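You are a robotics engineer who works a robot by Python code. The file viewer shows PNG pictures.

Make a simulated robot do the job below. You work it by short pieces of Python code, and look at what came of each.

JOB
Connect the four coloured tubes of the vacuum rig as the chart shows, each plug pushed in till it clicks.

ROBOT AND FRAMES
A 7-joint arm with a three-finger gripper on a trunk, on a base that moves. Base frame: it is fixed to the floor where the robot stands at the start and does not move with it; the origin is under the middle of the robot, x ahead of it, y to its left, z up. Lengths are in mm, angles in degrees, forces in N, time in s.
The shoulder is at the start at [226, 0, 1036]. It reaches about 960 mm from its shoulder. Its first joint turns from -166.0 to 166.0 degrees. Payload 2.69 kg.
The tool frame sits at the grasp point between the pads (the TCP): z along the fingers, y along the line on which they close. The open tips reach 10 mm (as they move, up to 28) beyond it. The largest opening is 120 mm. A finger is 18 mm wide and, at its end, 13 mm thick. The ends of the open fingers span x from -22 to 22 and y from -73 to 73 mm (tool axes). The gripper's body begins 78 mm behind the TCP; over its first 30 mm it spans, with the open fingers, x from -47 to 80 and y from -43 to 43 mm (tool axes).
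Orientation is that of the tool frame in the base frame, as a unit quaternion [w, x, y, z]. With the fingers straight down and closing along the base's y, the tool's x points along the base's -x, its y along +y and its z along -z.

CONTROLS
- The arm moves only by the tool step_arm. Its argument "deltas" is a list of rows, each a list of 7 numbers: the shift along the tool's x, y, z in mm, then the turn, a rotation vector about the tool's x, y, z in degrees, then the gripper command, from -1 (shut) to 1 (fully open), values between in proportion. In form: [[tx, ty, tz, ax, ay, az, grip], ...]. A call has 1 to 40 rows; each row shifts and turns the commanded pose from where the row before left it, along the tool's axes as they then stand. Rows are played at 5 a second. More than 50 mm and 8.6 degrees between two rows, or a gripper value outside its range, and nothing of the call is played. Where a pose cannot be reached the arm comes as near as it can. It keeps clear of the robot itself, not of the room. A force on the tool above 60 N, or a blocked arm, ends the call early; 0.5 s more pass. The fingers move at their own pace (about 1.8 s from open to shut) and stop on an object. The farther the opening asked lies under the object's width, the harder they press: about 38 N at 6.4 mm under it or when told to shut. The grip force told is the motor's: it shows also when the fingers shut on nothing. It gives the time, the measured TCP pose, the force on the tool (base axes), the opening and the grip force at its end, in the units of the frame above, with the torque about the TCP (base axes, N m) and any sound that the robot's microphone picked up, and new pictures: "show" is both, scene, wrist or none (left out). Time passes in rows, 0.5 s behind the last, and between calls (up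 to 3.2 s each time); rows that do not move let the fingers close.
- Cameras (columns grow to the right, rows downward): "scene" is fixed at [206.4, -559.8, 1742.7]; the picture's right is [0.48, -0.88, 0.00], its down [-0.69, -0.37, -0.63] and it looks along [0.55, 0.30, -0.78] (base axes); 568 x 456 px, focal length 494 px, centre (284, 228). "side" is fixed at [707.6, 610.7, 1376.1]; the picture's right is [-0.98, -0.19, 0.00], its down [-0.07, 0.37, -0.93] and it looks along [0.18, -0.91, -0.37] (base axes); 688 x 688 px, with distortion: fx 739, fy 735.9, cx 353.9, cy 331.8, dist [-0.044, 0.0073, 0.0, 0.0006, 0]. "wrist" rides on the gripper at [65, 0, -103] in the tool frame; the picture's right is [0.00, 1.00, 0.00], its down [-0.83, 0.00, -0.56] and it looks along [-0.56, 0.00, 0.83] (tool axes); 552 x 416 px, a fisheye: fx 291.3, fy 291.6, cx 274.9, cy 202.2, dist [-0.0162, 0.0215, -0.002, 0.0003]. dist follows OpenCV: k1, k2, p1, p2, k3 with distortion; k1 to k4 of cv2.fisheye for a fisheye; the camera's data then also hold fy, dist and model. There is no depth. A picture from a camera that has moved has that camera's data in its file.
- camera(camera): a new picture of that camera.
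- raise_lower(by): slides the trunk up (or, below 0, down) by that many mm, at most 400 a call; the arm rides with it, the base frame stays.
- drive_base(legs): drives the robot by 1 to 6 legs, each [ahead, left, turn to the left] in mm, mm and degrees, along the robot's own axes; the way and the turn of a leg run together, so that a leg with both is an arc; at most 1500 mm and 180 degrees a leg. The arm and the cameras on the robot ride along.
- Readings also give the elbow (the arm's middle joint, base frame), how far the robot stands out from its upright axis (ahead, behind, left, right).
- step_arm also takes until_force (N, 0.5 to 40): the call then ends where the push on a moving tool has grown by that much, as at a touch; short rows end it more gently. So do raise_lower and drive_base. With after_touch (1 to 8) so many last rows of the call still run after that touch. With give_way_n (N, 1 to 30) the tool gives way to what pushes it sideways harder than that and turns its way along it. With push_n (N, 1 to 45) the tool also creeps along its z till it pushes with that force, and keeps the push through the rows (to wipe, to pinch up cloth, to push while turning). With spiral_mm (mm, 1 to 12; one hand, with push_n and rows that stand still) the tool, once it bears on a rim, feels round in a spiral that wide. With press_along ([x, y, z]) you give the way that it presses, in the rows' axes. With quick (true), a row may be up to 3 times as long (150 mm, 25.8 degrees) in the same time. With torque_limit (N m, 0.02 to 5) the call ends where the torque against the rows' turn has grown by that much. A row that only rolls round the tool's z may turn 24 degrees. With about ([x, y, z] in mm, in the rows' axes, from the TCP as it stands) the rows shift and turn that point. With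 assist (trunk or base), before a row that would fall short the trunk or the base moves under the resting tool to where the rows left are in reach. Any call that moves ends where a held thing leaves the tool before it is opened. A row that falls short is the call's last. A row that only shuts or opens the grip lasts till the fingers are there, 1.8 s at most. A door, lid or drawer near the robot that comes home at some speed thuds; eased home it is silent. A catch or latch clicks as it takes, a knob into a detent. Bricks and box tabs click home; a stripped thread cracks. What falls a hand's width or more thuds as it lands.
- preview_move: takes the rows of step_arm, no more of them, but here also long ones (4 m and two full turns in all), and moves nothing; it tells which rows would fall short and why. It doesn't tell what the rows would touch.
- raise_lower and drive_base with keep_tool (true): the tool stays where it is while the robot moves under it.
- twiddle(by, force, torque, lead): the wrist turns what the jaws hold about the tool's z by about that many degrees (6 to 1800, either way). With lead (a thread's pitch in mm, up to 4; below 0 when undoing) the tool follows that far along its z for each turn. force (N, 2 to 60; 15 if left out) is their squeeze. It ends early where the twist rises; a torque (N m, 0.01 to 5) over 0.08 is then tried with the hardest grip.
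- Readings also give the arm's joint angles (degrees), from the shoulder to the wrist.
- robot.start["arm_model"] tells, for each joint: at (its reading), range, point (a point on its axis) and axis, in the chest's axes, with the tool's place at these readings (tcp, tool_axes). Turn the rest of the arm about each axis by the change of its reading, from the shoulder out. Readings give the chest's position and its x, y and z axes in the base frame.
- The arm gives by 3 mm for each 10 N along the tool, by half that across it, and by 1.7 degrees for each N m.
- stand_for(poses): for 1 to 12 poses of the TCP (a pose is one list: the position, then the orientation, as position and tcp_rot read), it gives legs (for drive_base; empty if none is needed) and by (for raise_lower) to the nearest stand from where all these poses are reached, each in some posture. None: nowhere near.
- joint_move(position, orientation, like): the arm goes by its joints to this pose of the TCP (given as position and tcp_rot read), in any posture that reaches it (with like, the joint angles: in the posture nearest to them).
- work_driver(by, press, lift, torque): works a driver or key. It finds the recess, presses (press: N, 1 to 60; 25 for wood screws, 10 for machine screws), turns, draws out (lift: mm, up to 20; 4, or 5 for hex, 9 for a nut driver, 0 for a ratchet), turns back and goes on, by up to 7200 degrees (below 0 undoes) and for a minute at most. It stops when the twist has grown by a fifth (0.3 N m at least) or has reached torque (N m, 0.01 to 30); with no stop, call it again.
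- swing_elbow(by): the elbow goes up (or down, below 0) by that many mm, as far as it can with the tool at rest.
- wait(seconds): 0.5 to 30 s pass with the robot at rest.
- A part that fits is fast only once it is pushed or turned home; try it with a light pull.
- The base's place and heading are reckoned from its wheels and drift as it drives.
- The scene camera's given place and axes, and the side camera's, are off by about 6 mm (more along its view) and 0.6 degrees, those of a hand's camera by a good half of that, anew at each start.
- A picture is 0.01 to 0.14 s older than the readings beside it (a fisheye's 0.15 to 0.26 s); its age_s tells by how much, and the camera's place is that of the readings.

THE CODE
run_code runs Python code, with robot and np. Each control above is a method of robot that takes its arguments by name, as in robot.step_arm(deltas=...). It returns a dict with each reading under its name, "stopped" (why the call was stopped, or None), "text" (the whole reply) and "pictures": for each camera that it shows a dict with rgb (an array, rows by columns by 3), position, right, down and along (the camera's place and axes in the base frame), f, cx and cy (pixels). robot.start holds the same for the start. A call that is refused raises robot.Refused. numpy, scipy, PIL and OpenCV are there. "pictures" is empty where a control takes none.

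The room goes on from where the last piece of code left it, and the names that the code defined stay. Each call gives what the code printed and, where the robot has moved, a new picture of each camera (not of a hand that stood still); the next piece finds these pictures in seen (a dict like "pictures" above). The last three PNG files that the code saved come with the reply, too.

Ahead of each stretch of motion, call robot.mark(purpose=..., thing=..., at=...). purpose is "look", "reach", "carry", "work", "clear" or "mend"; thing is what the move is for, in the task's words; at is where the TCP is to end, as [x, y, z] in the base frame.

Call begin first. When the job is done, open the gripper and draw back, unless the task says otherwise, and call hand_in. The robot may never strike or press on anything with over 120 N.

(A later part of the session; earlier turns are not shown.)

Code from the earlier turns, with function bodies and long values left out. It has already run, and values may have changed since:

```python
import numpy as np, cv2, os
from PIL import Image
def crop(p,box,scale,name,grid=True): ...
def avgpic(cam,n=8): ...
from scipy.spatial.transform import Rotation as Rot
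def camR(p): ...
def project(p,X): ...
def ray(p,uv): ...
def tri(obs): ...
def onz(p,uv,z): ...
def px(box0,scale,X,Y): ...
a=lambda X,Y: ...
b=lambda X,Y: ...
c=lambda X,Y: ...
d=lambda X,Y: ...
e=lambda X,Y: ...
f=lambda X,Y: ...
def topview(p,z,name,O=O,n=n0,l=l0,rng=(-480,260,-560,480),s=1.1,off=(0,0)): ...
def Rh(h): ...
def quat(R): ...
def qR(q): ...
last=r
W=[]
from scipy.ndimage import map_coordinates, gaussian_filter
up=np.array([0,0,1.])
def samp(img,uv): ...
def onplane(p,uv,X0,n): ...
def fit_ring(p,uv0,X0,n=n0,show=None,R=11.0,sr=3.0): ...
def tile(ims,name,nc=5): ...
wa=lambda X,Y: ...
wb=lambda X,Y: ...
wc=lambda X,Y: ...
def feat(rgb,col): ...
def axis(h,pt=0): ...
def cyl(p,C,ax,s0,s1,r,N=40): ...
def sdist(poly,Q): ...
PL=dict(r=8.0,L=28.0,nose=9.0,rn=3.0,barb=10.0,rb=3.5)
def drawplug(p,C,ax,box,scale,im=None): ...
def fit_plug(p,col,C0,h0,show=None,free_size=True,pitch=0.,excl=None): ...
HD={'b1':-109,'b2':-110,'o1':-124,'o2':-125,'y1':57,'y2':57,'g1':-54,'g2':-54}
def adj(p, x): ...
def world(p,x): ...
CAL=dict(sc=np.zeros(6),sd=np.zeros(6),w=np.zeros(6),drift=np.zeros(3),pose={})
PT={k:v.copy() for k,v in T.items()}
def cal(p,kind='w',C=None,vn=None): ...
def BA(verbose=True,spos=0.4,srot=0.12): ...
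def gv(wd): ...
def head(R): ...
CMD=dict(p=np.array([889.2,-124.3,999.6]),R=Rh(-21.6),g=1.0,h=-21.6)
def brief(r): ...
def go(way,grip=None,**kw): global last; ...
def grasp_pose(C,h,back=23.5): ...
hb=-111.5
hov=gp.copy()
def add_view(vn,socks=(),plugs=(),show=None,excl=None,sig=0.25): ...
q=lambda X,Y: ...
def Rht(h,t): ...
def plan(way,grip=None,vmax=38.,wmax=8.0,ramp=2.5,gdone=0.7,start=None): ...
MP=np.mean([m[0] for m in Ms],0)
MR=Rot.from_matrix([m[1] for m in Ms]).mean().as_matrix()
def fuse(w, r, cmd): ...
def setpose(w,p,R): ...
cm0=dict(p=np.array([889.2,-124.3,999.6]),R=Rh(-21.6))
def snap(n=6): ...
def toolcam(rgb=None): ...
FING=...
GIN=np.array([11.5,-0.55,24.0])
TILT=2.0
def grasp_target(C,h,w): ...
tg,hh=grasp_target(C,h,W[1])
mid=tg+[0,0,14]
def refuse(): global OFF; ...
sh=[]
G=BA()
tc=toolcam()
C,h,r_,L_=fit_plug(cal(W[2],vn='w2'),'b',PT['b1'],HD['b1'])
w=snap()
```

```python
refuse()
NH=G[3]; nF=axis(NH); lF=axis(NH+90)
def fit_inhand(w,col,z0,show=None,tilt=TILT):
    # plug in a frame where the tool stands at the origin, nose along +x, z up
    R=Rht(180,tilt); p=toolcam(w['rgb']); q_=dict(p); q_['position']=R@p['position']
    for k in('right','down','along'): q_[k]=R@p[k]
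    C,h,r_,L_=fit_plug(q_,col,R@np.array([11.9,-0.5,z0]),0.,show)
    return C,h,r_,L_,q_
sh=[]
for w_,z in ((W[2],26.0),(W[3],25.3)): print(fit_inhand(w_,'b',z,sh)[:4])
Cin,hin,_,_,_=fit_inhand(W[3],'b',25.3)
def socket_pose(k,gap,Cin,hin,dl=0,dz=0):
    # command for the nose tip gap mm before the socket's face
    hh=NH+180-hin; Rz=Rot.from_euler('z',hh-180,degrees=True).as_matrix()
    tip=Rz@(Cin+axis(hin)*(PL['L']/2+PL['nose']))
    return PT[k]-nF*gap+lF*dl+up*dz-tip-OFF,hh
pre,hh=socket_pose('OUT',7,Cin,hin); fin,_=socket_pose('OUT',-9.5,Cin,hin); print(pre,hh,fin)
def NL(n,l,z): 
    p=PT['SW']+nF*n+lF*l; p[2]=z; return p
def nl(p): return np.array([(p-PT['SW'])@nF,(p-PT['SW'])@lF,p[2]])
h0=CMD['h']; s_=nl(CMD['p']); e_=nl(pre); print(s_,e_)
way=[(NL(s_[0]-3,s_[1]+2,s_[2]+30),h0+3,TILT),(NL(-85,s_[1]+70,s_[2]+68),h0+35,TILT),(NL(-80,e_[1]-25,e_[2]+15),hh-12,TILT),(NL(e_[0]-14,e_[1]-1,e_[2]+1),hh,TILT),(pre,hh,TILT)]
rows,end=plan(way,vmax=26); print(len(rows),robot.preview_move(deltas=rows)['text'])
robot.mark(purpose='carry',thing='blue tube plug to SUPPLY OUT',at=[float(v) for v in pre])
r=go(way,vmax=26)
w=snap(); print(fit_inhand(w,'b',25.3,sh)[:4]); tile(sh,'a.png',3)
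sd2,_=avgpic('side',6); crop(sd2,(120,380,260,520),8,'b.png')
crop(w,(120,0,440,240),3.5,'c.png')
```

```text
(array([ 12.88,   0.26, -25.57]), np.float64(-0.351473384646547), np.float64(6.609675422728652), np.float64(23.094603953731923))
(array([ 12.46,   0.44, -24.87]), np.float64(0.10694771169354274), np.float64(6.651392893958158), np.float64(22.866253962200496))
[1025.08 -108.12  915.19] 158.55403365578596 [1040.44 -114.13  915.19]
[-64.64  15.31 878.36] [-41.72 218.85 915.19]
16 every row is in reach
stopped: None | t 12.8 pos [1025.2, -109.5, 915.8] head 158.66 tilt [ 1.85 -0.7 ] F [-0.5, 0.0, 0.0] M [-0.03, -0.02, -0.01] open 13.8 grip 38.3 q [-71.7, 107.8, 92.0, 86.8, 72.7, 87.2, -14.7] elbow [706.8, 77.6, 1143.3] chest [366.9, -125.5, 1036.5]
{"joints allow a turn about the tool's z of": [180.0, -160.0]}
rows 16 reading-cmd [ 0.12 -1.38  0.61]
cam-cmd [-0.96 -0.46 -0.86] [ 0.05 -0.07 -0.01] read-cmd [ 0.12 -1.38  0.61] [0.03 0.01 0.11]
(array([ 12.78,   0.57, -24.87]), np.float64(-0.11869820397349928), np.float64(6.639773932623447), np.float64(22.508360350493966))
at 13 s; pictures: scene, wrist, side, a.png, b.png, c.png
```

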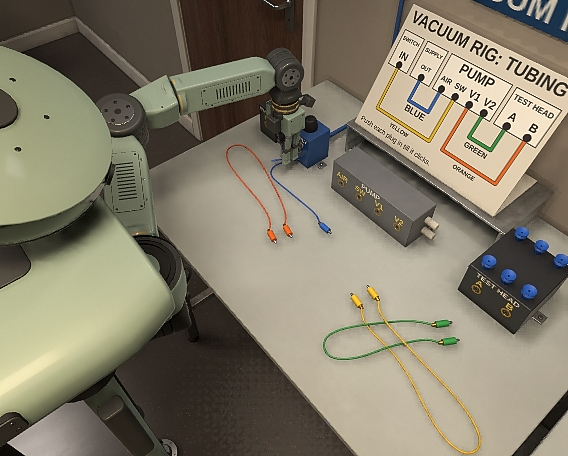

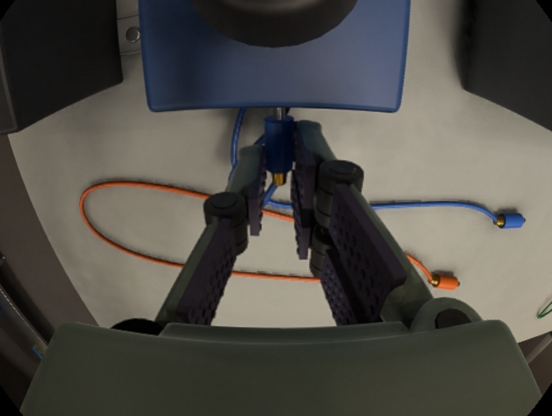

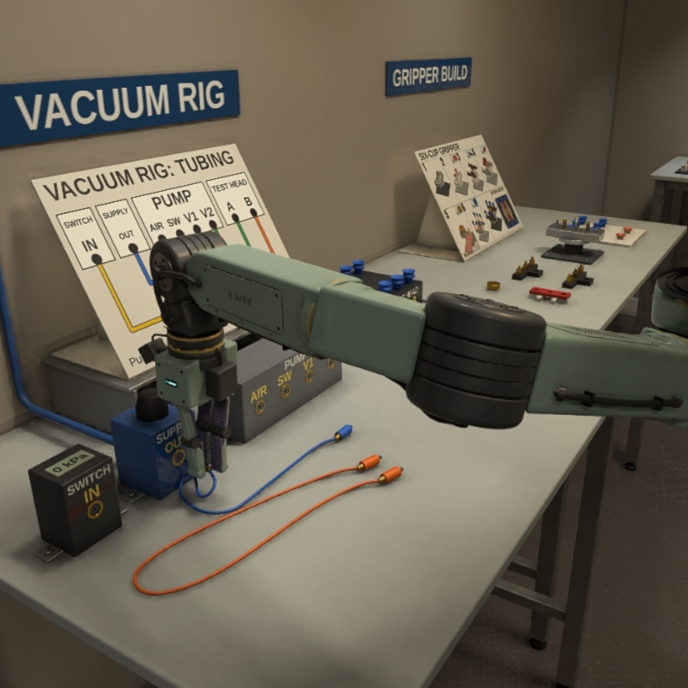

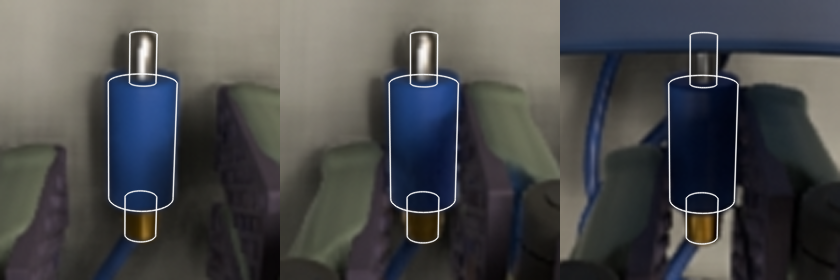

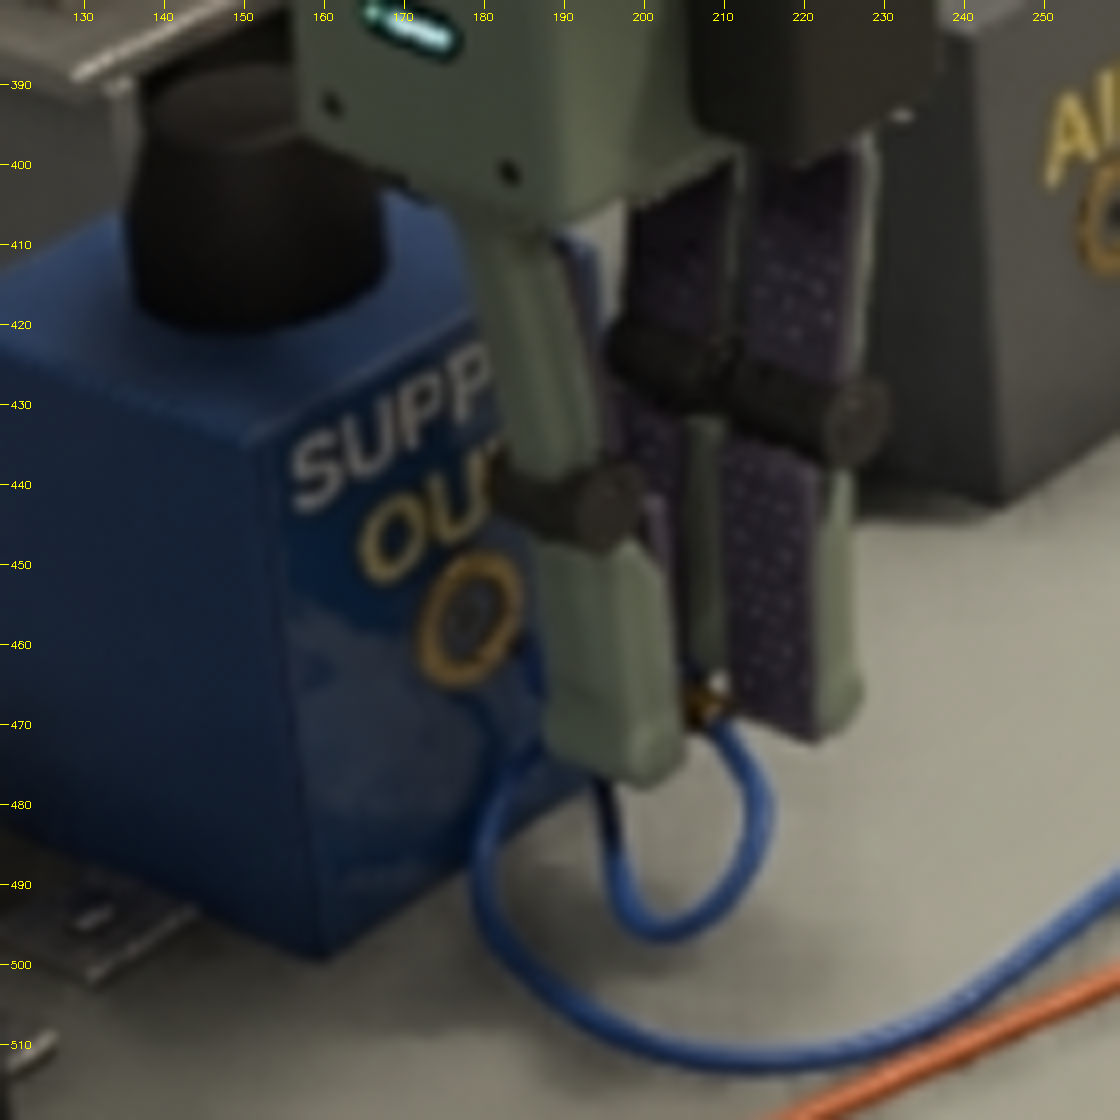

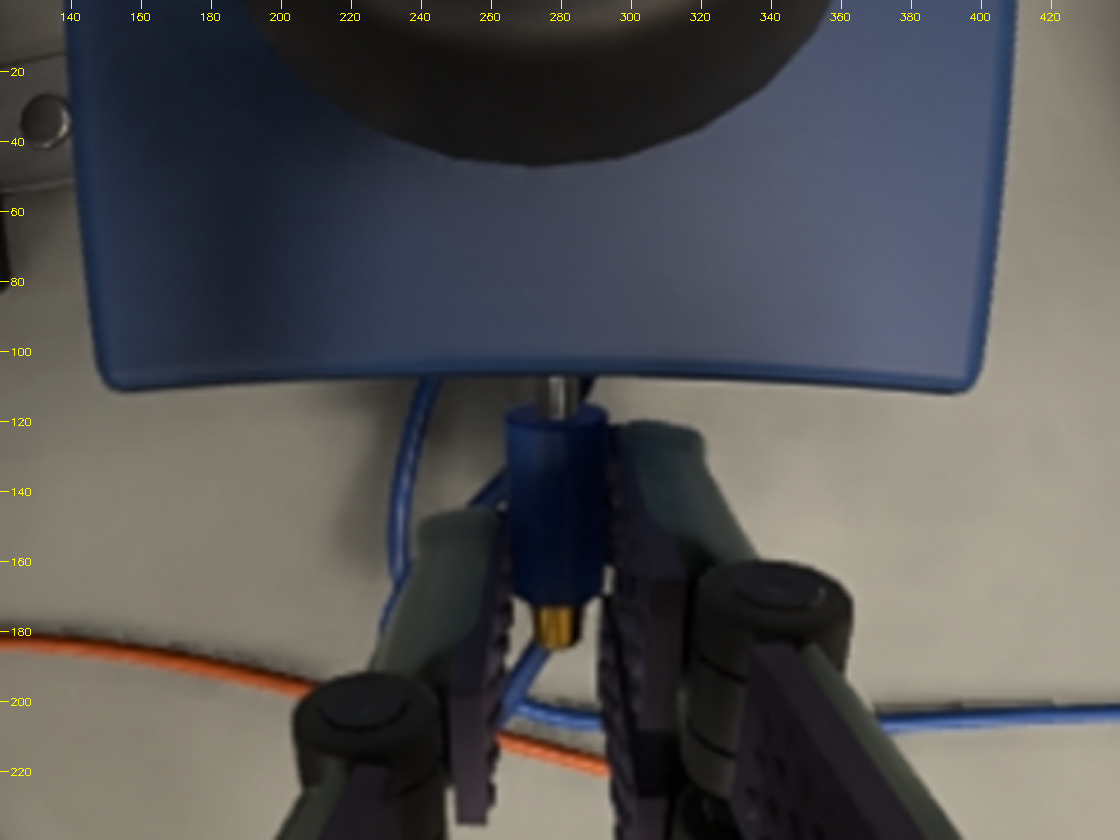

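```python
for k in PT:
    if '_' in k: print(k,nl(PT[k]))
def edge_pts(rgb,pts,nrm,half=7):
    out=[]; img=rgb.astype(float); nrm=np.array(nrm,float)
    for u in pts:
        s=np.arange(-half,half+.01,0.25); uv=np.array(u)+np.outer(s,nrm)
        v=np.stack([map_coordinates(img[...,c],[uv[:,1],uv[:,0]],order=1) for c in range(3)],1)
        g=np.linalg.norm(np.gradient(gaussian_filter(v,(2,0)),axis=0),axis=1); i=int(np.argmax(g)); lo=max(i-4,0); hi=i+5
        ww=np.maximum(g[lo:hi]-0.5*g[i],0); out.append(np.array(u)+nrm*(s[lo:hi]@ww/ww.sum()))
    return np.array(out)
w=W[4]; Cin,hin,_,_,qc=fit_inhand(w,'b',25.3)
Le=edge_pts(w['rgb'],[(141,62),(142,72),(144,85),(146,96)],(1,0)); Re=edge_pts(w['rgb'],[(409,20),(407,50),(404,72),(402,90)],(1,0)); Fe=edge_pts(w['rgb'],[(170,110),(200,108),(220,107),(320,108),(350,109),(380,111)],(0,1))
for dz in (48,50,52):
    z=Cin[2]+dz
    L3=np.array([onz(qc,u,z) for u in Le]); R3=np.array([onz(qc,u,z) for u in Re]); F3=np.array([onz(qc,u,z) for u in Fe])
    k=np.polyfit(F3[:,1],F3[:,0],1)
    print(dz,'left',L3[:,1],'right',R3[:,1],'width',L3[:,1].mean()-R3[:,1].mean(),'mid',(L3[:,1].mean()+R3[:,1].mean())/2,'front',k[1],np.degrees(k[0]))
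print('plug',Cin,hin,'tip x',Cin[0]+21.5)
# side camera: where the model puts the plug and socket
ps=cal(sd2,'sd'); P_=CMD['p']+OFF; Rz=Rot.from_euler('z',CMD['h']-180,degrees=True).as_matrix()
box=(160,430,230,490); im=drawplug(ps,P_+Rz@Cin,Rz@axis(hin),box,14)
for X in [PT['OUT']]+[P_+CMD['R']@np.array(x) for x in [(-21.5,6.5,29.5),(-3.5,6.5,29.5),(9.5,-19.5,29.5),(-8.5,-19.5,29.5)]]:
    u=(project(ps,X)-box[:2]+0.5)*14; cv2.circle(im,(int(u[0]),int(u[1])),3,(255,0,0),-1)
Image.fromarray(im).save('a.png')
```

```text
pump_bl [  1.45  93.73 847.77]
pump_br [   2.06 -153.84  847.44]
pump_tl [  1.81  93.55 939.67]
pump_tr [   1.99 -153.58  939.4 ]
pump_tlb [ 78.79  94.54 939.03]
sup_bl [  1.92 255.49 847.64]
sup_br [  2.1  183.23 847.37]
sup_tl [  1.98 256.38 939.44]
sup_tr [  2.37 183.87 939.9 ]
sw_bl [  2.05 383.1  847.64]
sw_br [  2.85 316.16 847.31]
sw_tl [  2.56 382.8  939.43]
sw_tr [  2.6  316.54 939.63]
th_bl [   1.31 -301.34  847.73]
th_br [   1.89 -439.44  847.6 ]
th_tl [   2.75 -302.45  939.5 ]
th_tr [   3.03 -439.28  939.77]
48 left [41.34 41.36 41.33 41.35] right [-35.63 -35.57 -35.59 -35.56] width 76.93040281166161 mid 2.8783717072646766 front 42.025920460616334 0.0847085392808879
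50 left [40.4  40.43 40.39 40.41] right [-34.7  -34.65 -34.66 -34.64] width 75.07193090940766 mid 2.8703508269460833 front 42.4917629360751 0.08470853928084075
52 left [39.46 39.49 39.45 39.47] right [-33.78 -33.73 -33.74 -33.72] width 73.21345900715372 mid 2.8623299466274794 front 42.957605411533876 0.08470853928088118
plug [ 12.78   0.57 -24.87] -0.11869820397349928 tip x 34.28417545045176
at 13 s; pictures: a.png
```

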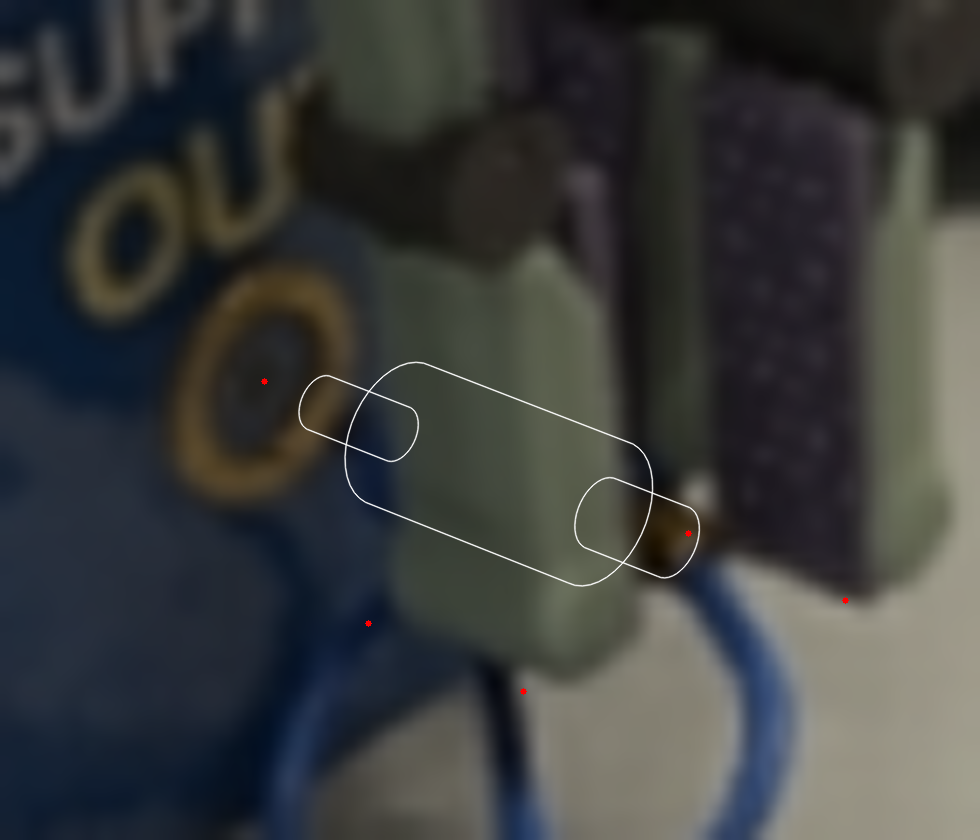

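```python
def rows_world(steps,g=None):
    g=CMD['g'] if g is None else g
    return [[float(x) for x in np.r_[CMD['R'].T@np.array(s),0,0,0,g]] for s in steps]
def run_world(steps,g=None,**kw):
    global last
    r=robot.step_arm(deltas=rows_world(steps,g),**kw); last=r; brief(r)
    if g is not None: CMD['g']=g
    CMD['p']=CMD['p']+np.sum(steps,0)
    print('nl',nl(np.array(r['position'])),'F(n,l,z)',np.array([np.dot(r['ft_force'],v) for v in (nF,lF,up)]))
    if r['stopped'] or kw: print([ln for ln in r['text'].split('\n') if not ln.startswith(('joint','elbow','trunk','robot x','stands','chest','tcp_rot','position','clock','moment','opening','grip_force','ft_force'))])
    return r
n_pre=nl(np.array(last['position'])); print(n_pre)
steps=[nF*2+lF*1.5+up*0.6,nF*2+lF*0.8+up*0.3,nF*1.5]+[nF*1.1]*14
robot.mark(purpose='work',thing='blue tube plug into SUPPLY OUT',at=[float(v) for v in CMD['p']+nF*17.7+lF*2.3+up*0.9])
r=run_world(steps,until_force=15)
sd2,_=avgpic('side',6); crop(sd2,(140,400,250,510),8,'b.png')
w,_=avgpic('wrist',4); crop(w,(120,0,440,240),3.5,'c.png')
```

```text
[-41.1  217.61 915.8 ]
stopped: None | t 16.5 pos [1041.3, -114.2, 917.4] head 158.32 tilt [ 1.31 -0.48] F [-12.0, 3.3, 2.4] M [0.06, 0.23, -0.03] open 13.8 grip 38.0 q [-68.3, 107.4, 92.9, 81.7, 72.7, 88.6, -12.9] elbow [722.6, 63.6, 1142.1] chest [366.7, -125.4, 1036.1]
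{"joints allow a turn about the tool's z of": [180.0, -160.0], 'heard': 'snap'}
nl [-24.39 219.09 917.4 ] F(n,l,z) [-12.38  -1.29   2.4 ]
['heard: snap']
at 17 s; pictures: scene, wrist, side, b.png, c.png
```

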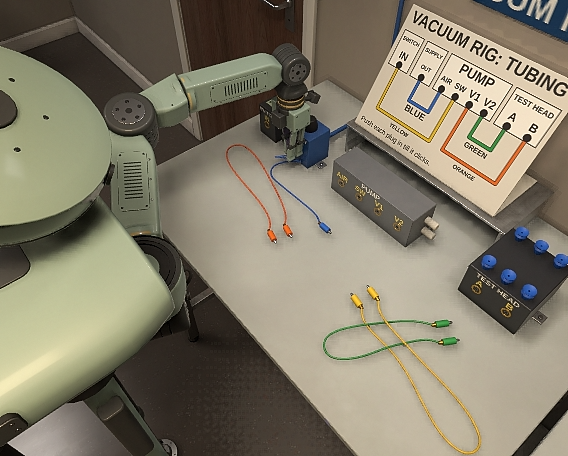

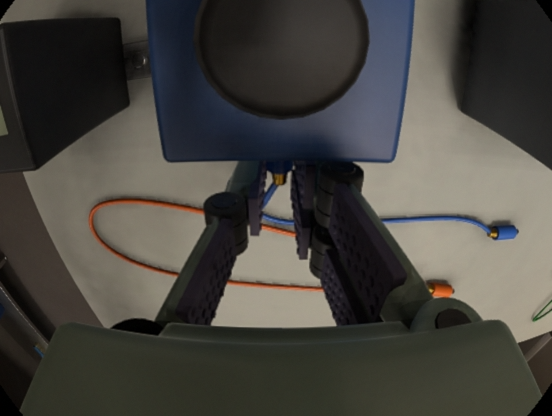

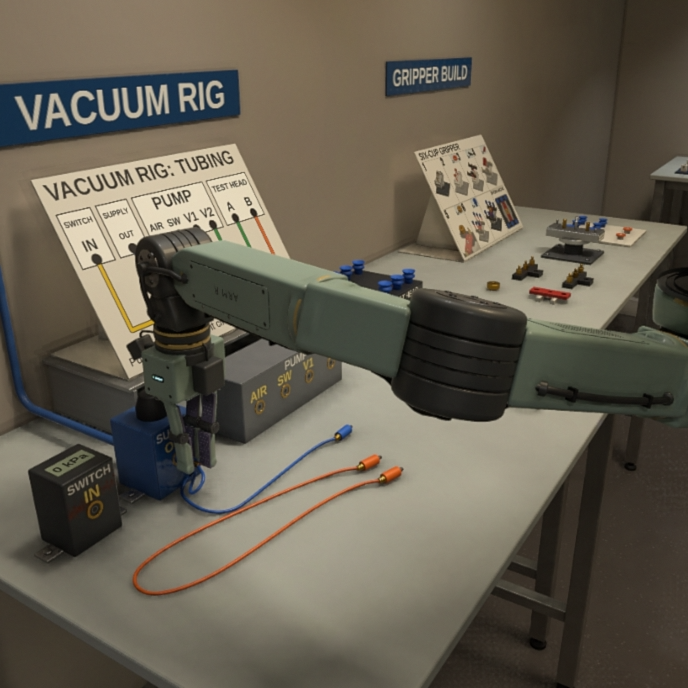

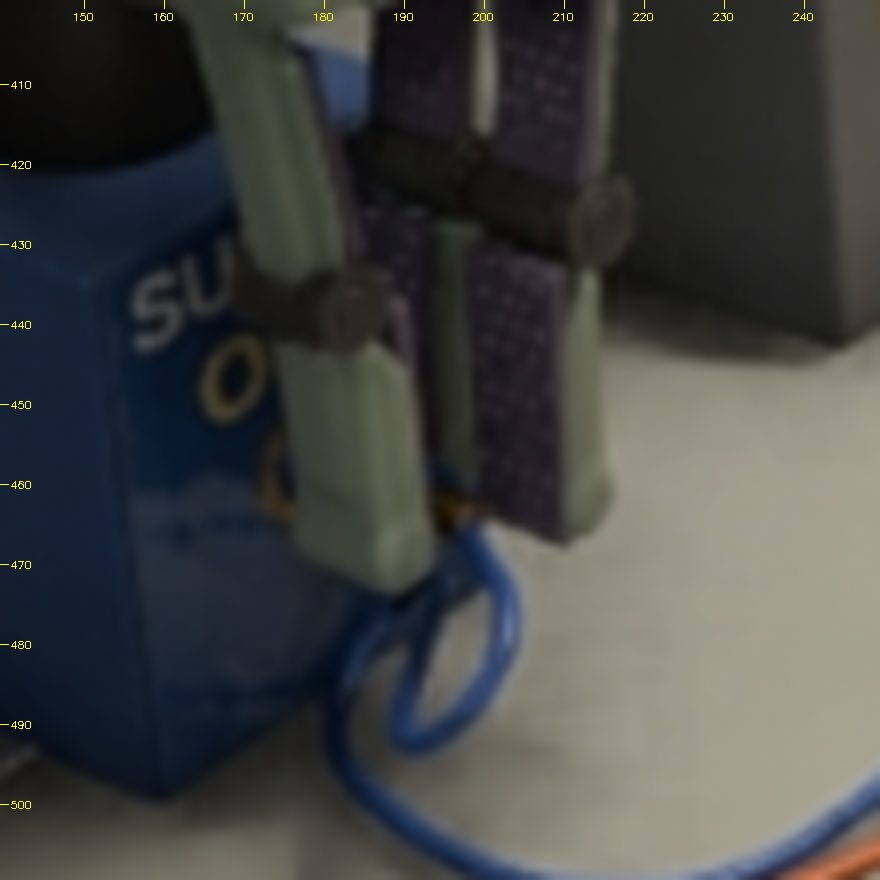

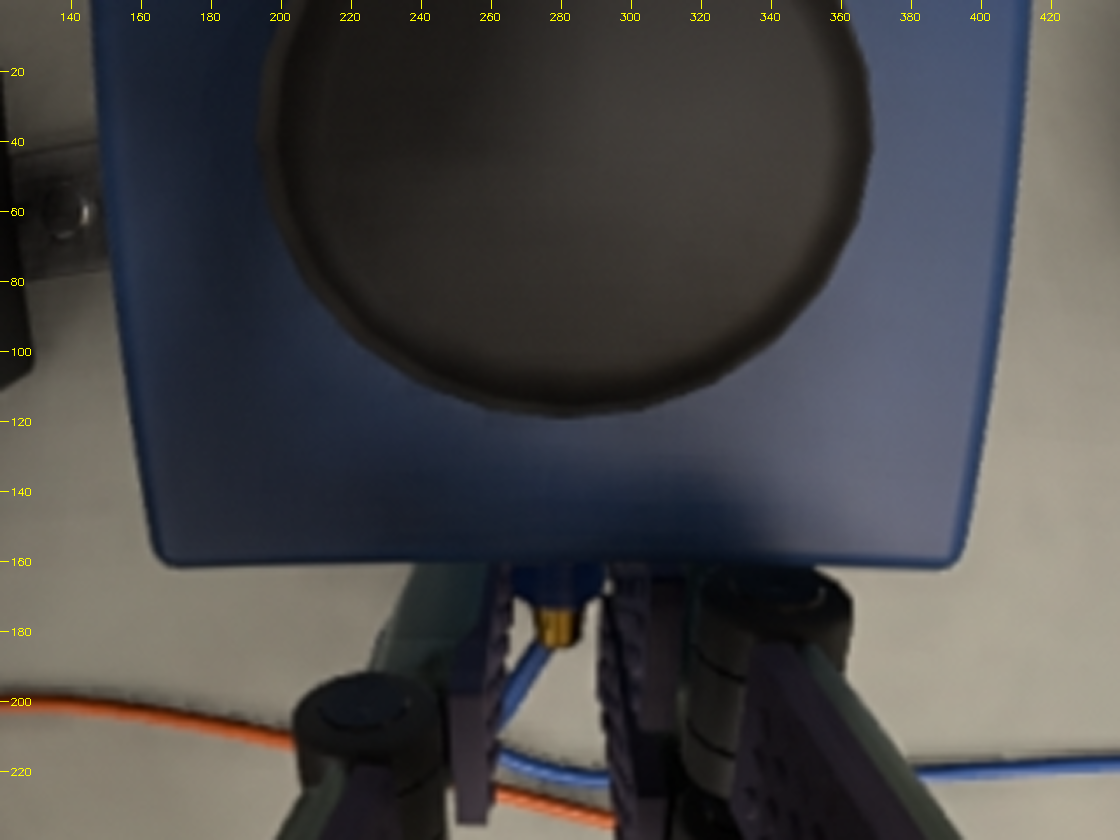

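```python
def boxedges(w,Lp,Rp,Fp,zrel=25.2,half=7):
    R=Rht(180,TILT); p=toolcam(w['rgb']); qc=dict(p); qc['position']=R@p['position']
    for k in('right','down','along'): qc[k]=R@p[k]
    o={}
    for nm,pts,nr in (('L',Lp,(1,0)),('R',Rp,(1,0)),('F',Fp,(0,1))):
        if pts: o[nm]=np.array([onz(qc,u,zrel) for u in edge_pts(w['rgb'],pts,nr,half)]); print(nm,o[nm][:,0 if nm=='F' else 1])
    return o
o=boxedges(w,[(149,30),(154,100),(158,130),(161,148)],[(412,20),(408,80),(402,120),(398,145)],[(185,161),(215,160),(235,160),(365,161),(380,162)])
robot.mark(purpose='work',thing='blue tube plug in SUPPLY OUT, light pull',at=[float(v) for v in np.array(last['position'])-nF*1])
r=run_world([-nF*2.0,-nF*1.5,-nF*1.0,nF*0,nF*0,nF*0]); print(r['text'])
w,_=avgpic('wrist',4); 
o=boxedges(w,[(149,30),(154,100),(158,130),(161,148)],[(412,20),(408,80),(402,120),(398,145)],[(185,159),(215,158),(235,158),(365,159),(380,160)])
crop(w,(120,0,440,240),3.5,'c.png')
```

```text
L [38.02 37.81 37.77 37.68]
R [-35.98 -35.89 -35.78 -35.79]
F [26.03 26.05 26.1  26.11 26.1 ]
stopped: None | t 17.8 pos [1041.2, -114.1, 917.2] head 158.44 tilt [ 1.74 -0.68] F [-1.9, -0.4, 0.1] M [0.0, 0.08, -0.06] open 13.8 grip 37.9 q [-68.8, 107.4, 92.7, 82.3, 72.8, 88.1, -13.0] elbow [719.2, 66.1, 1146.0] chest [367.2, -125.6, 1036.0]
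{'mean force': [-2.23, -0.93, 0.1], "joints allow a turn about the tool's z of": [180.0, -160.0]}
nl [-24.52 219.15 917.2 ] F(n,l,z) [-1.62 -1.06  0.1 ]
clock: 17.8
position: [1041.2, -114.1, 917.2]
tcp_rot: [0.003, 0.982, -0.187, 0.016]
ft_force: [-1.9, -0.4, 0.1]
mean force: [-2.23, -0.93, 0.1]
moment: [0.0, 0.08, -0.06]
opening: 13.8
grip_force: 37.9
joint angles: [-68.8, 107.4, 92.7, 82.3, 72.8, 88.1, -13.0]
elbow: [719.2, 66.1, 1146.0]
joints allow a turn about the tool's z of: [180.0, -160.0]
trunk travel left (down, up): [-613.0, 0.0]
robot x, y, heading: [252.7, -80.9, -21.8]
stands out: [832.0, 306.0, 378.0, 306.0]
chest position: [367.2, -125.6, 1036.0]
chest axes: [[0.93, -0.3676, 0.0001], [0.3676, 0.93, 0.0001], [-0.0002, -0.0001, 1.0]]
L [37.97 37.79 37.7  37.67]
R [-35.76 -35.77 -35.74 -35.74]
F [26.29 26.36 26.36 26.54 26.54]
at 18 s; pictures: scene, wrist, side, c.png
```

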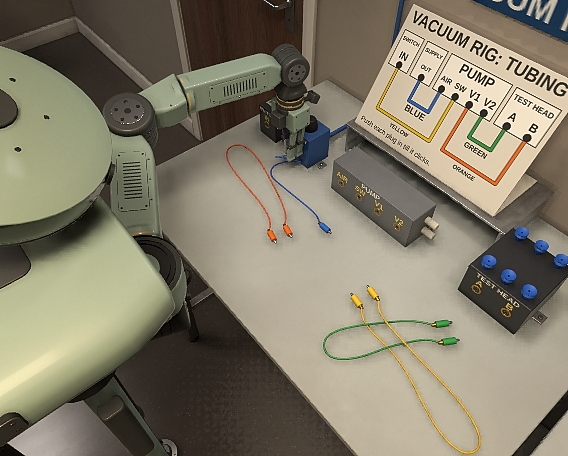

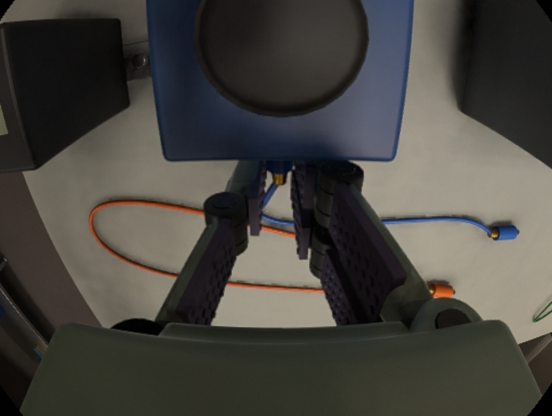

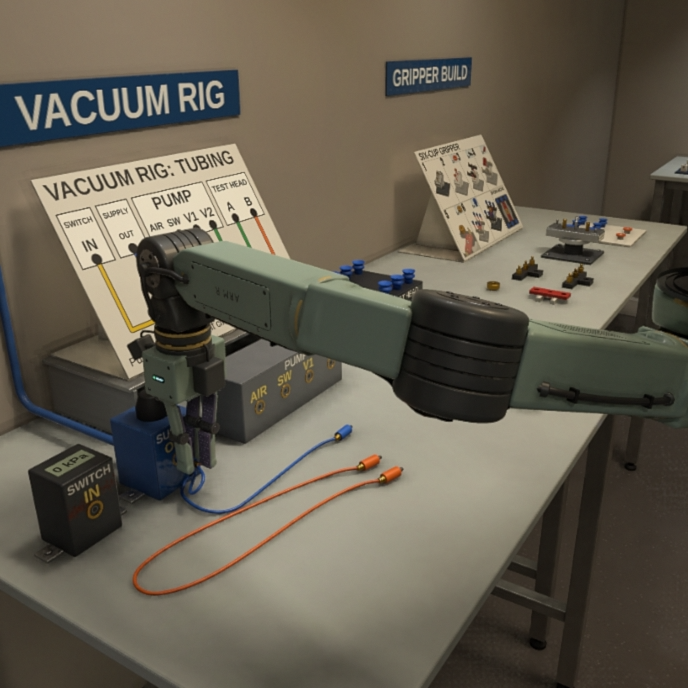

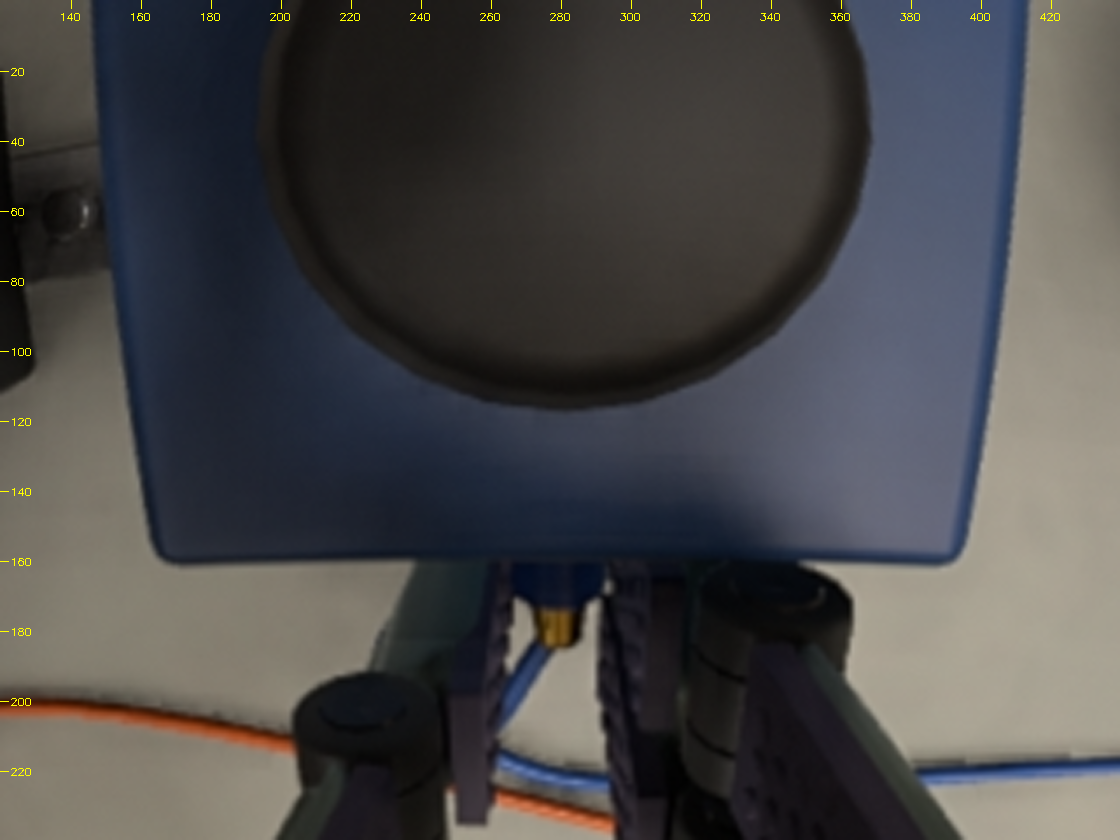

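```python
r=run_world([-nF*1.3,-nF*1.2,nF*0,nF*0,nF*0])
w,_=avgpic('wrist',4); 
o=boxedges(w,[(149,30),(154,100),(158,130),(161,148)],[(412,20),(408,80),(402,120),(398,145)],[(185,159),(215,158),(235,158),(365,159),(380,160)])
```

```text
stopped: None | t 18.9 pos [1040.9, -114.0, 916.9] head 158.55 tilt [ 2.17 -0.88] F [5.0, -3.9, 0.2] M [-0.05, -0.03, -0.08] open 13.8 grip 38.2 q [-69.3, 107.4, 92.5, 83.0, 72.9, 87.5, -13.3] elbow [717.5, 64.9, 1142.5] chest [367.2, -124.9, 1037.1]
{'mean force': [4.47, -3.11, -0.36], "joints allow a turn about the tool's z of": [180.0, -160.0]}
nl [-24.84 219.13 916.9 ] F(n,l,z) [ 6.08 -1.81  0.2 ]
L [37.77 37.72 37.67 37.68]
R [-35.64 -35.64 -35.73 -35.69]
F [26.85 26.9  26.91 26.99 26.96]
at 19 s; pictures: scene, wrist, side
```

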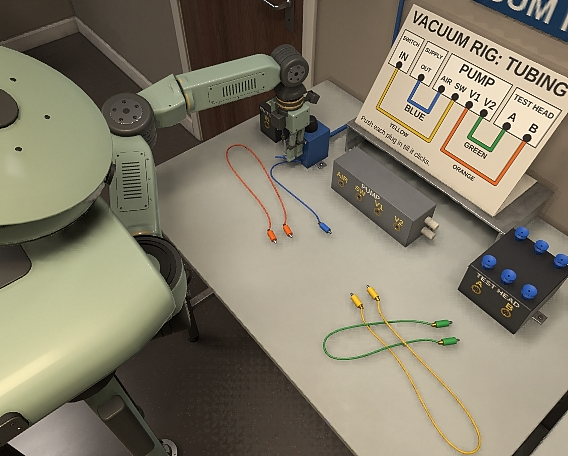

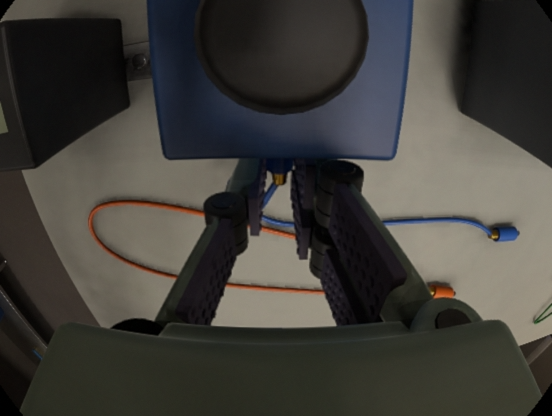

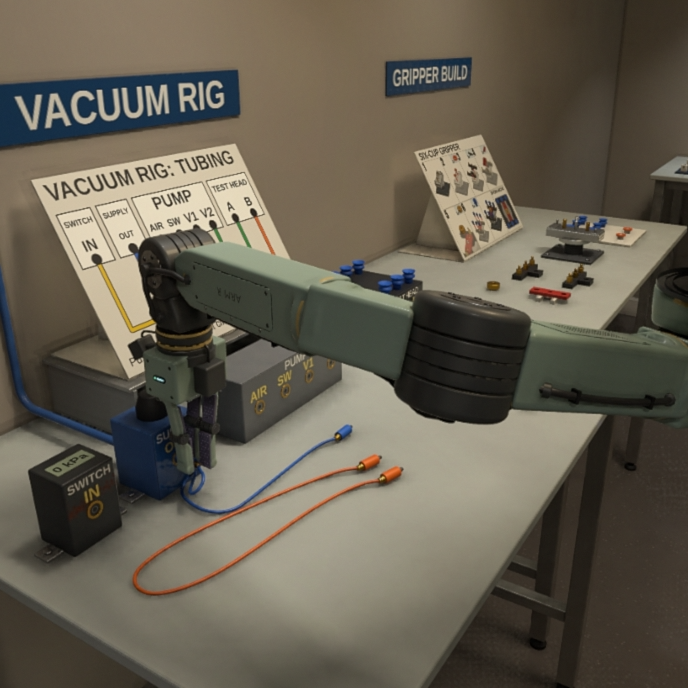

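```python
ZP=854.2
def locate(k,cams=('scene',),C0=None,h0=None,name='a.png'):
    sh=[]; out=[]
    for cam in cams:
        p,_=avgpic(cam,6); p=cal(p,'sc' if cam=='scene' else 'sd')
        c0=np.array(PT[k] if C0 is None else C0,float); c0[2]=ZP
        C,h,r_,L_=fit_plug(p,k[0],c0,HD[k] if h0 is None else h0,sh); print(k,cam,nl(C),'h %.1f'%(h-NH),'r %.1f L %.1f'%(r_,L_)); out.append((C,h))
    tile(sh,name,3); return out
def near(h,ref): return ref+(h-ref+180)%360-180
GIN=np.array([11.9,-0.45,25.2])
def gpose(C,h,ref=None):
    hh=near(h+180,NH+180 if ref is None else ref); return C-Rht(hh,TILT)@GIN,hh
def release():
    global last
    g=gv(27); r=robot.step_arm(deltas=[[0,0,0,0,0,0,g]]); last=r; CMD['g']=g; brief(r)
(C,h),_=locate('b2',('scene','side'))
gp,hh=gpose(C,h); hov=gp+[0,0,17]-OFF
s_=nl(CMD['p']); e_=nl(hov); print(s_,e_,hh)
robot.mark(purpose='clear',thing='blue tube plug in SUPPLY OUT',at=[float(v) for v in NL(s_[0]-15,s_[1],s_[2]+22)])
release()
h0=CMD['h']
way=[(NL(s_[0]-10,s_[1],s_[2]+20),h0),(NL(-75,s_[1]-60,s_[2]+32),h0-25),(NL(e_[0],e_[1]+22,e_[2]+20),hh+8),(hov,hh)]
rows,end=plan(way,gv(29),vmax=32); print(len(rows),robot.preview_move(deltas=rows)['text'])
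robot.mark(purpose='reach',thing='blue tube, second plug',at=[float(v) for v in gp])
r=go(way,gv(27),vmax=32)
w=snap(); crop(w,(120,0,440,270),3.5,'c.png')
```

```text
b2 scene [-103.62    3.35  854.2 ] h -90.9 r 6.5 L 20.8
b2 side [-103.62    1.27  854.2 ] h -89.5 r 6.4 L 18.4
[-27.82 221.15 916.09] [-104.52   15.61  895.1 ] 67.7548223539604
stopped: None | t 20.1 pos [1041.0, -114.1, 916.9] head 158.55 tilt [ 2.17 -0.88] F [-0.3, 0.1, 0.1] M [-0.01, -0.01, -0.01] open 26.4 grip 0.1 q [-69.2, 107.4, 92.5, 82.9, 72.9, 87.6, -13.3] elbow [717.5, 64.9, 1142.5] chest [366.9, -124.8, 1037.2]
{'mean force': [-0.35, -0.5, -0.05], "joints allow a turn about the tool's z of": [180.0, -160.0]}
15 every row is in reach
stopped: None | t 23.5 pos [891.3, -276.2, 896.7] head 67.82 tilt [-0.66 -1.69] F [0.2, -0.3, -0.5] M [-0.03, 0.03, 0.03] open 26.4 grip 0.2 q [-65.6, 102.1, 83.5, 112.8, 75.0, 89.8, 42.4] elbow [734.5, 55.7, 1115.3] chest [366.9, -124.8, 1037.2]
{"joints allow a turn about the tool's z of": [130.0, -220.0]}
rows 15 reading-cmd [-1.33 -1.63  1.6 ]
cam-cmd [-1.8  -0.76  0.93] [0.04 0.03 0.07] read-cmd [-1.33 -1.63  1.6 ] [ 0.17 -0.09  0.07]
at 24 s; pictures: scene, wrist, side, a.png, c.png
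```

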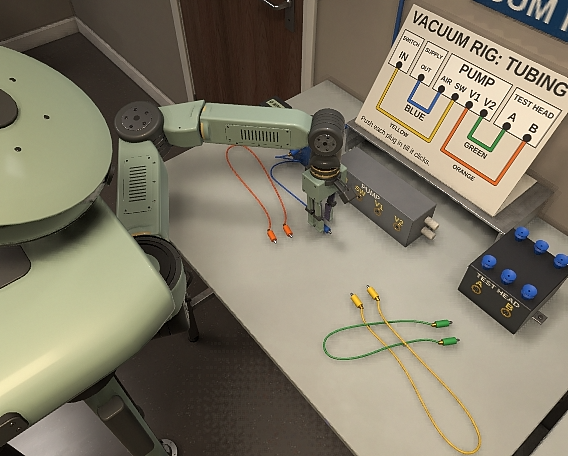

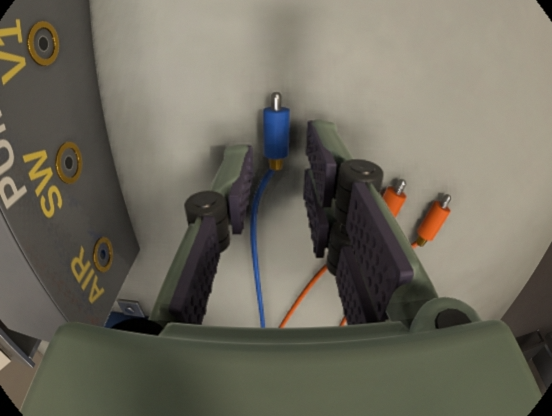

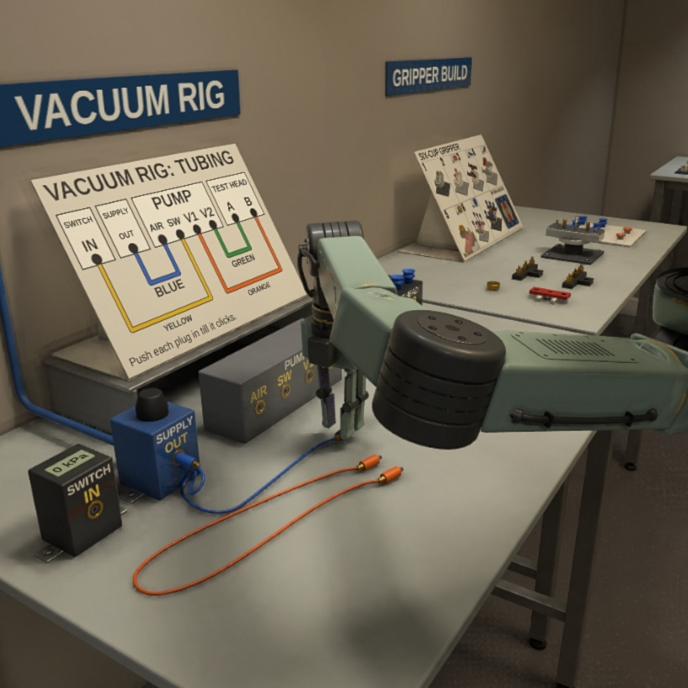

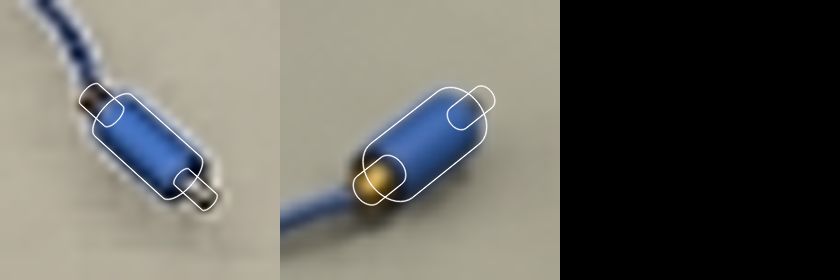

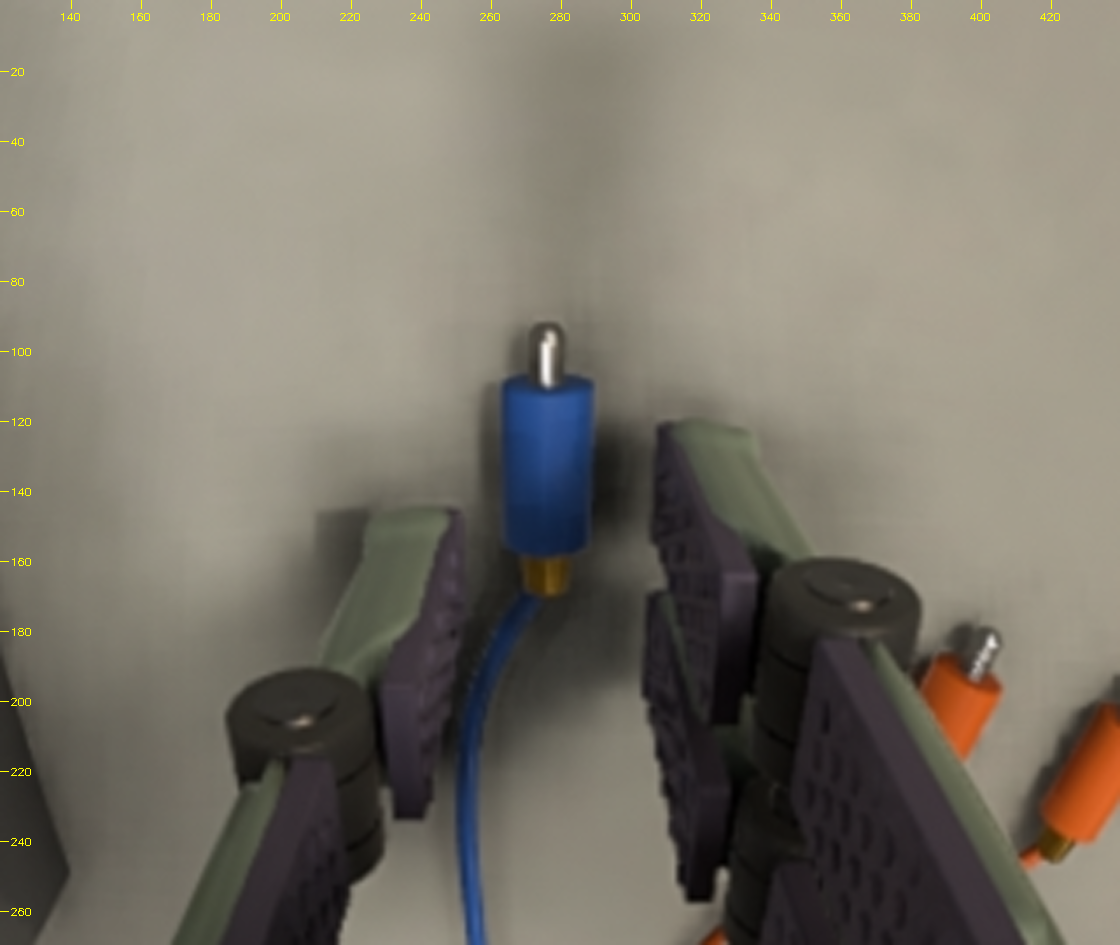

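```python
def repose(w):
    raw=dict(w); raw.update(w['raw'])
    R=Rot.from_matrix([w['cmd']['R'],w['R'],camR(raw)@MR.T]).mean([0.3,0.45,0.25]).as_matrix()
    setpose(w,0.8*w['tcp']+0.2*(raw['position']-R@MP),R)
_snap=snap
def snap(n=6):
    w=_snap(n); repose(w); return w
for w_ in W: repose(w_)
sh=[]; vn='w%d'%(len(W)-1); print(vn)
add_view(vn,['V1','SW','AIR'],['b2','o2'],sh); tile(sh,'a.png',3)
G=BA(spos=0.5)
print(toolcam()['position'])
w=W[-1]; pc=cal(w,vn=vn)
C,h,r_,L_=fit_plug(pc,'b',PT['b2'],HD['b2']); print(C,h,r_,L_)
for nm,u in FING: print(nm,[onplane(toolcam(),u,np.array([0,0,z]),up) for z in (27,29.5)])
for w_,z in ((W[2],26.0),(W[3],25.3)): print(fit_inhand(w_,'b',z)[:4])
C1,h1,_,_=fit_plug(cal(W[2],vn='w2'),'b',PT['b1'],HD['b1']); print(W[2]['RR'].T@(C1-W[2]['P']),CAL['pose']['w2'])
```

```text
w5
V1 [43.81 42.84] [ 1.08 -6.05]
SW [ 69.21 162.58] [-0.71 -5.32]
AIR [103.38 254.05] [-1.53 -4.66]
b2 [ 888.1  -288.38  854.41] [-0.23 -1.36  0.  ] h -112.3 r 6.57 L 23.41
o2 [ 807.87 -192.1   854.08] [ 0.2 -1.8  0. ] h -127.9 r 6.71 L 23.89
cost 26.887790060154565 119
{'sc': array([ 0.47,  0.48, -3.14,  0.69, -0.46, -0.24]), 'sd': array([ 0.57,  1.32,  1.58, -0.03,  0.32,  0.11]), 'w': array([-2.05,  0.97,  0.6 , -0.  ,  0.02,  0.05]), 'drift': array([-2.98, -2.14,  0.08]), 'pose': {'w0': array([-0.05,  0.06, -0.1 , -0.  ,  0.01, -0.04]), 'w1': array([-0.  , -0.28,  0.65,  0.02, -0.03,  0.15]), 'w2': array([-0.14, -0.3 , -0.88,  0.01, -0.05,  0.07]), 'w5': array([ 0.12,  1.94,  0.16, -0.03,  0.08, -0.33])}}
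w sd [1.1  1.87 2.4  0.2  0.19 0.22]
z sock,plug,table,heading [891.63 854.97 848.24 -21.26] [2.97 2.96 3.11 0.27]
A [ 863.02 -637.77  891.68] [2.16 2.74 2.99] n,l [  -0.1  -333.96]
AIR [1005.96 -270.66  891.67] [0.79 0.89 2.97] n,l [-0.02 59.99]
B [ 837.67 -702.78  891.73] [2.47 3.13 2.99] n,l [  -0.15 -403.75]
IN [1110.46   -1.87  891.61] [1.49 1.36 2.99] n,l [ -0.13 348.38]
OUT [1063.51 -122.53  891.67] [1.02 0.81 2.98] n,l [ -0.12 218.91]
SW [ 984.23 -326.58  891.62] [0.88 1.07 2.97] n,l [0. 0.]
V1 [ 962.41 -382.85  891.41] [1.05 1.31 2.98] n,l [  0.07 -60.36]
V2 [ 941.   -438.07  891.59] [1.28 1.65 2.98] n,l [   0.14 -119.58]
b1 [ 925.95 -300.68  855.15] [0.84 0.97 2.99] n,l [-63.71   3.  ]
b2 [ 888.88 -286.15  855.33] [0.91 1.01 2.99] n,l [-103.52    3.09]
g1 [ 779.21 -602.92  854.87] [2.27 2.72 2.99] n,l [ -90.84 -331.88]
g2 [ 748.32 -627.37  854.7 ] [2.39 2.87 3.01] n,l [-110.76 -365.87]
o1 [ 839.79 -214.22  854.81] [0.98 0.9  2.96] n,l [-175.36   52.33]
o2 [ 808.09 -190.52  854.91] [1.12 0.98 2.95] n,l [-213.49   62.91]
y1 [ 776.76 -453.49  854.94] [1.67 1.97 2.98] n,l [-147.32 -193.52]
y2 [ 742.58 -431.44  855.09] [1.73 1.95 2.97] n,l [-187.17 -185.36]
sc rms 0.17 {}
sd rms 0.19 {'b1': [-0.7, 0.1]}
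w0 rms 0.2 {}
w1 rms 0.18 {}
w2 rms 0.09 {}
w5 rms 0.1 {}
[  64.37   -2.58 -103.69]
[ 888.95 -286.08  855.33] -111.83774157323955 6.567402200234504 23.406996719468303
f1 tip front [array([22.76, 14.36, 27.  ]), array([21.97, 14.69, 29.5 ])]
f1 tip rear [array([ 5.1 , 14.45, 27.  ]), array([ 3.96, 14.78, 29.5 ])]
f2 tip front [array([-2.69, 14.67, 27.  ]), array([-3.97, 15.  , 29.5 ])]
f2 tip rear [array([-20.37,  14.45,  27.  ]), array([-21.99,  14.78,  29.5 ])]
th tip front [array([  9.91, -15.5 ,  27.  ]), array([  8.87, -15.75,  29.5 ])]
th tip rear [array([ -8.27, -15.18,  27.  ]), array([ -9.66, -15.43,  29.5 ])]
(array([ 12.26,   0.31, -25.57]), np.float64(-0.25283524356823406), np.float64(6.607697994540422), np.float64(23.08555725952548))
(array([ 11.83,   0.49, -24.87]), np.float64(0.19587217459594666), np.float64(6.650781955536451), np.float64(22.858443819803266))
[12.08 -0.52 25.56] [-0.14 -0.3  -0.88  0.01 -0.05  0.07]
at 24 s; pictures: a.png
```

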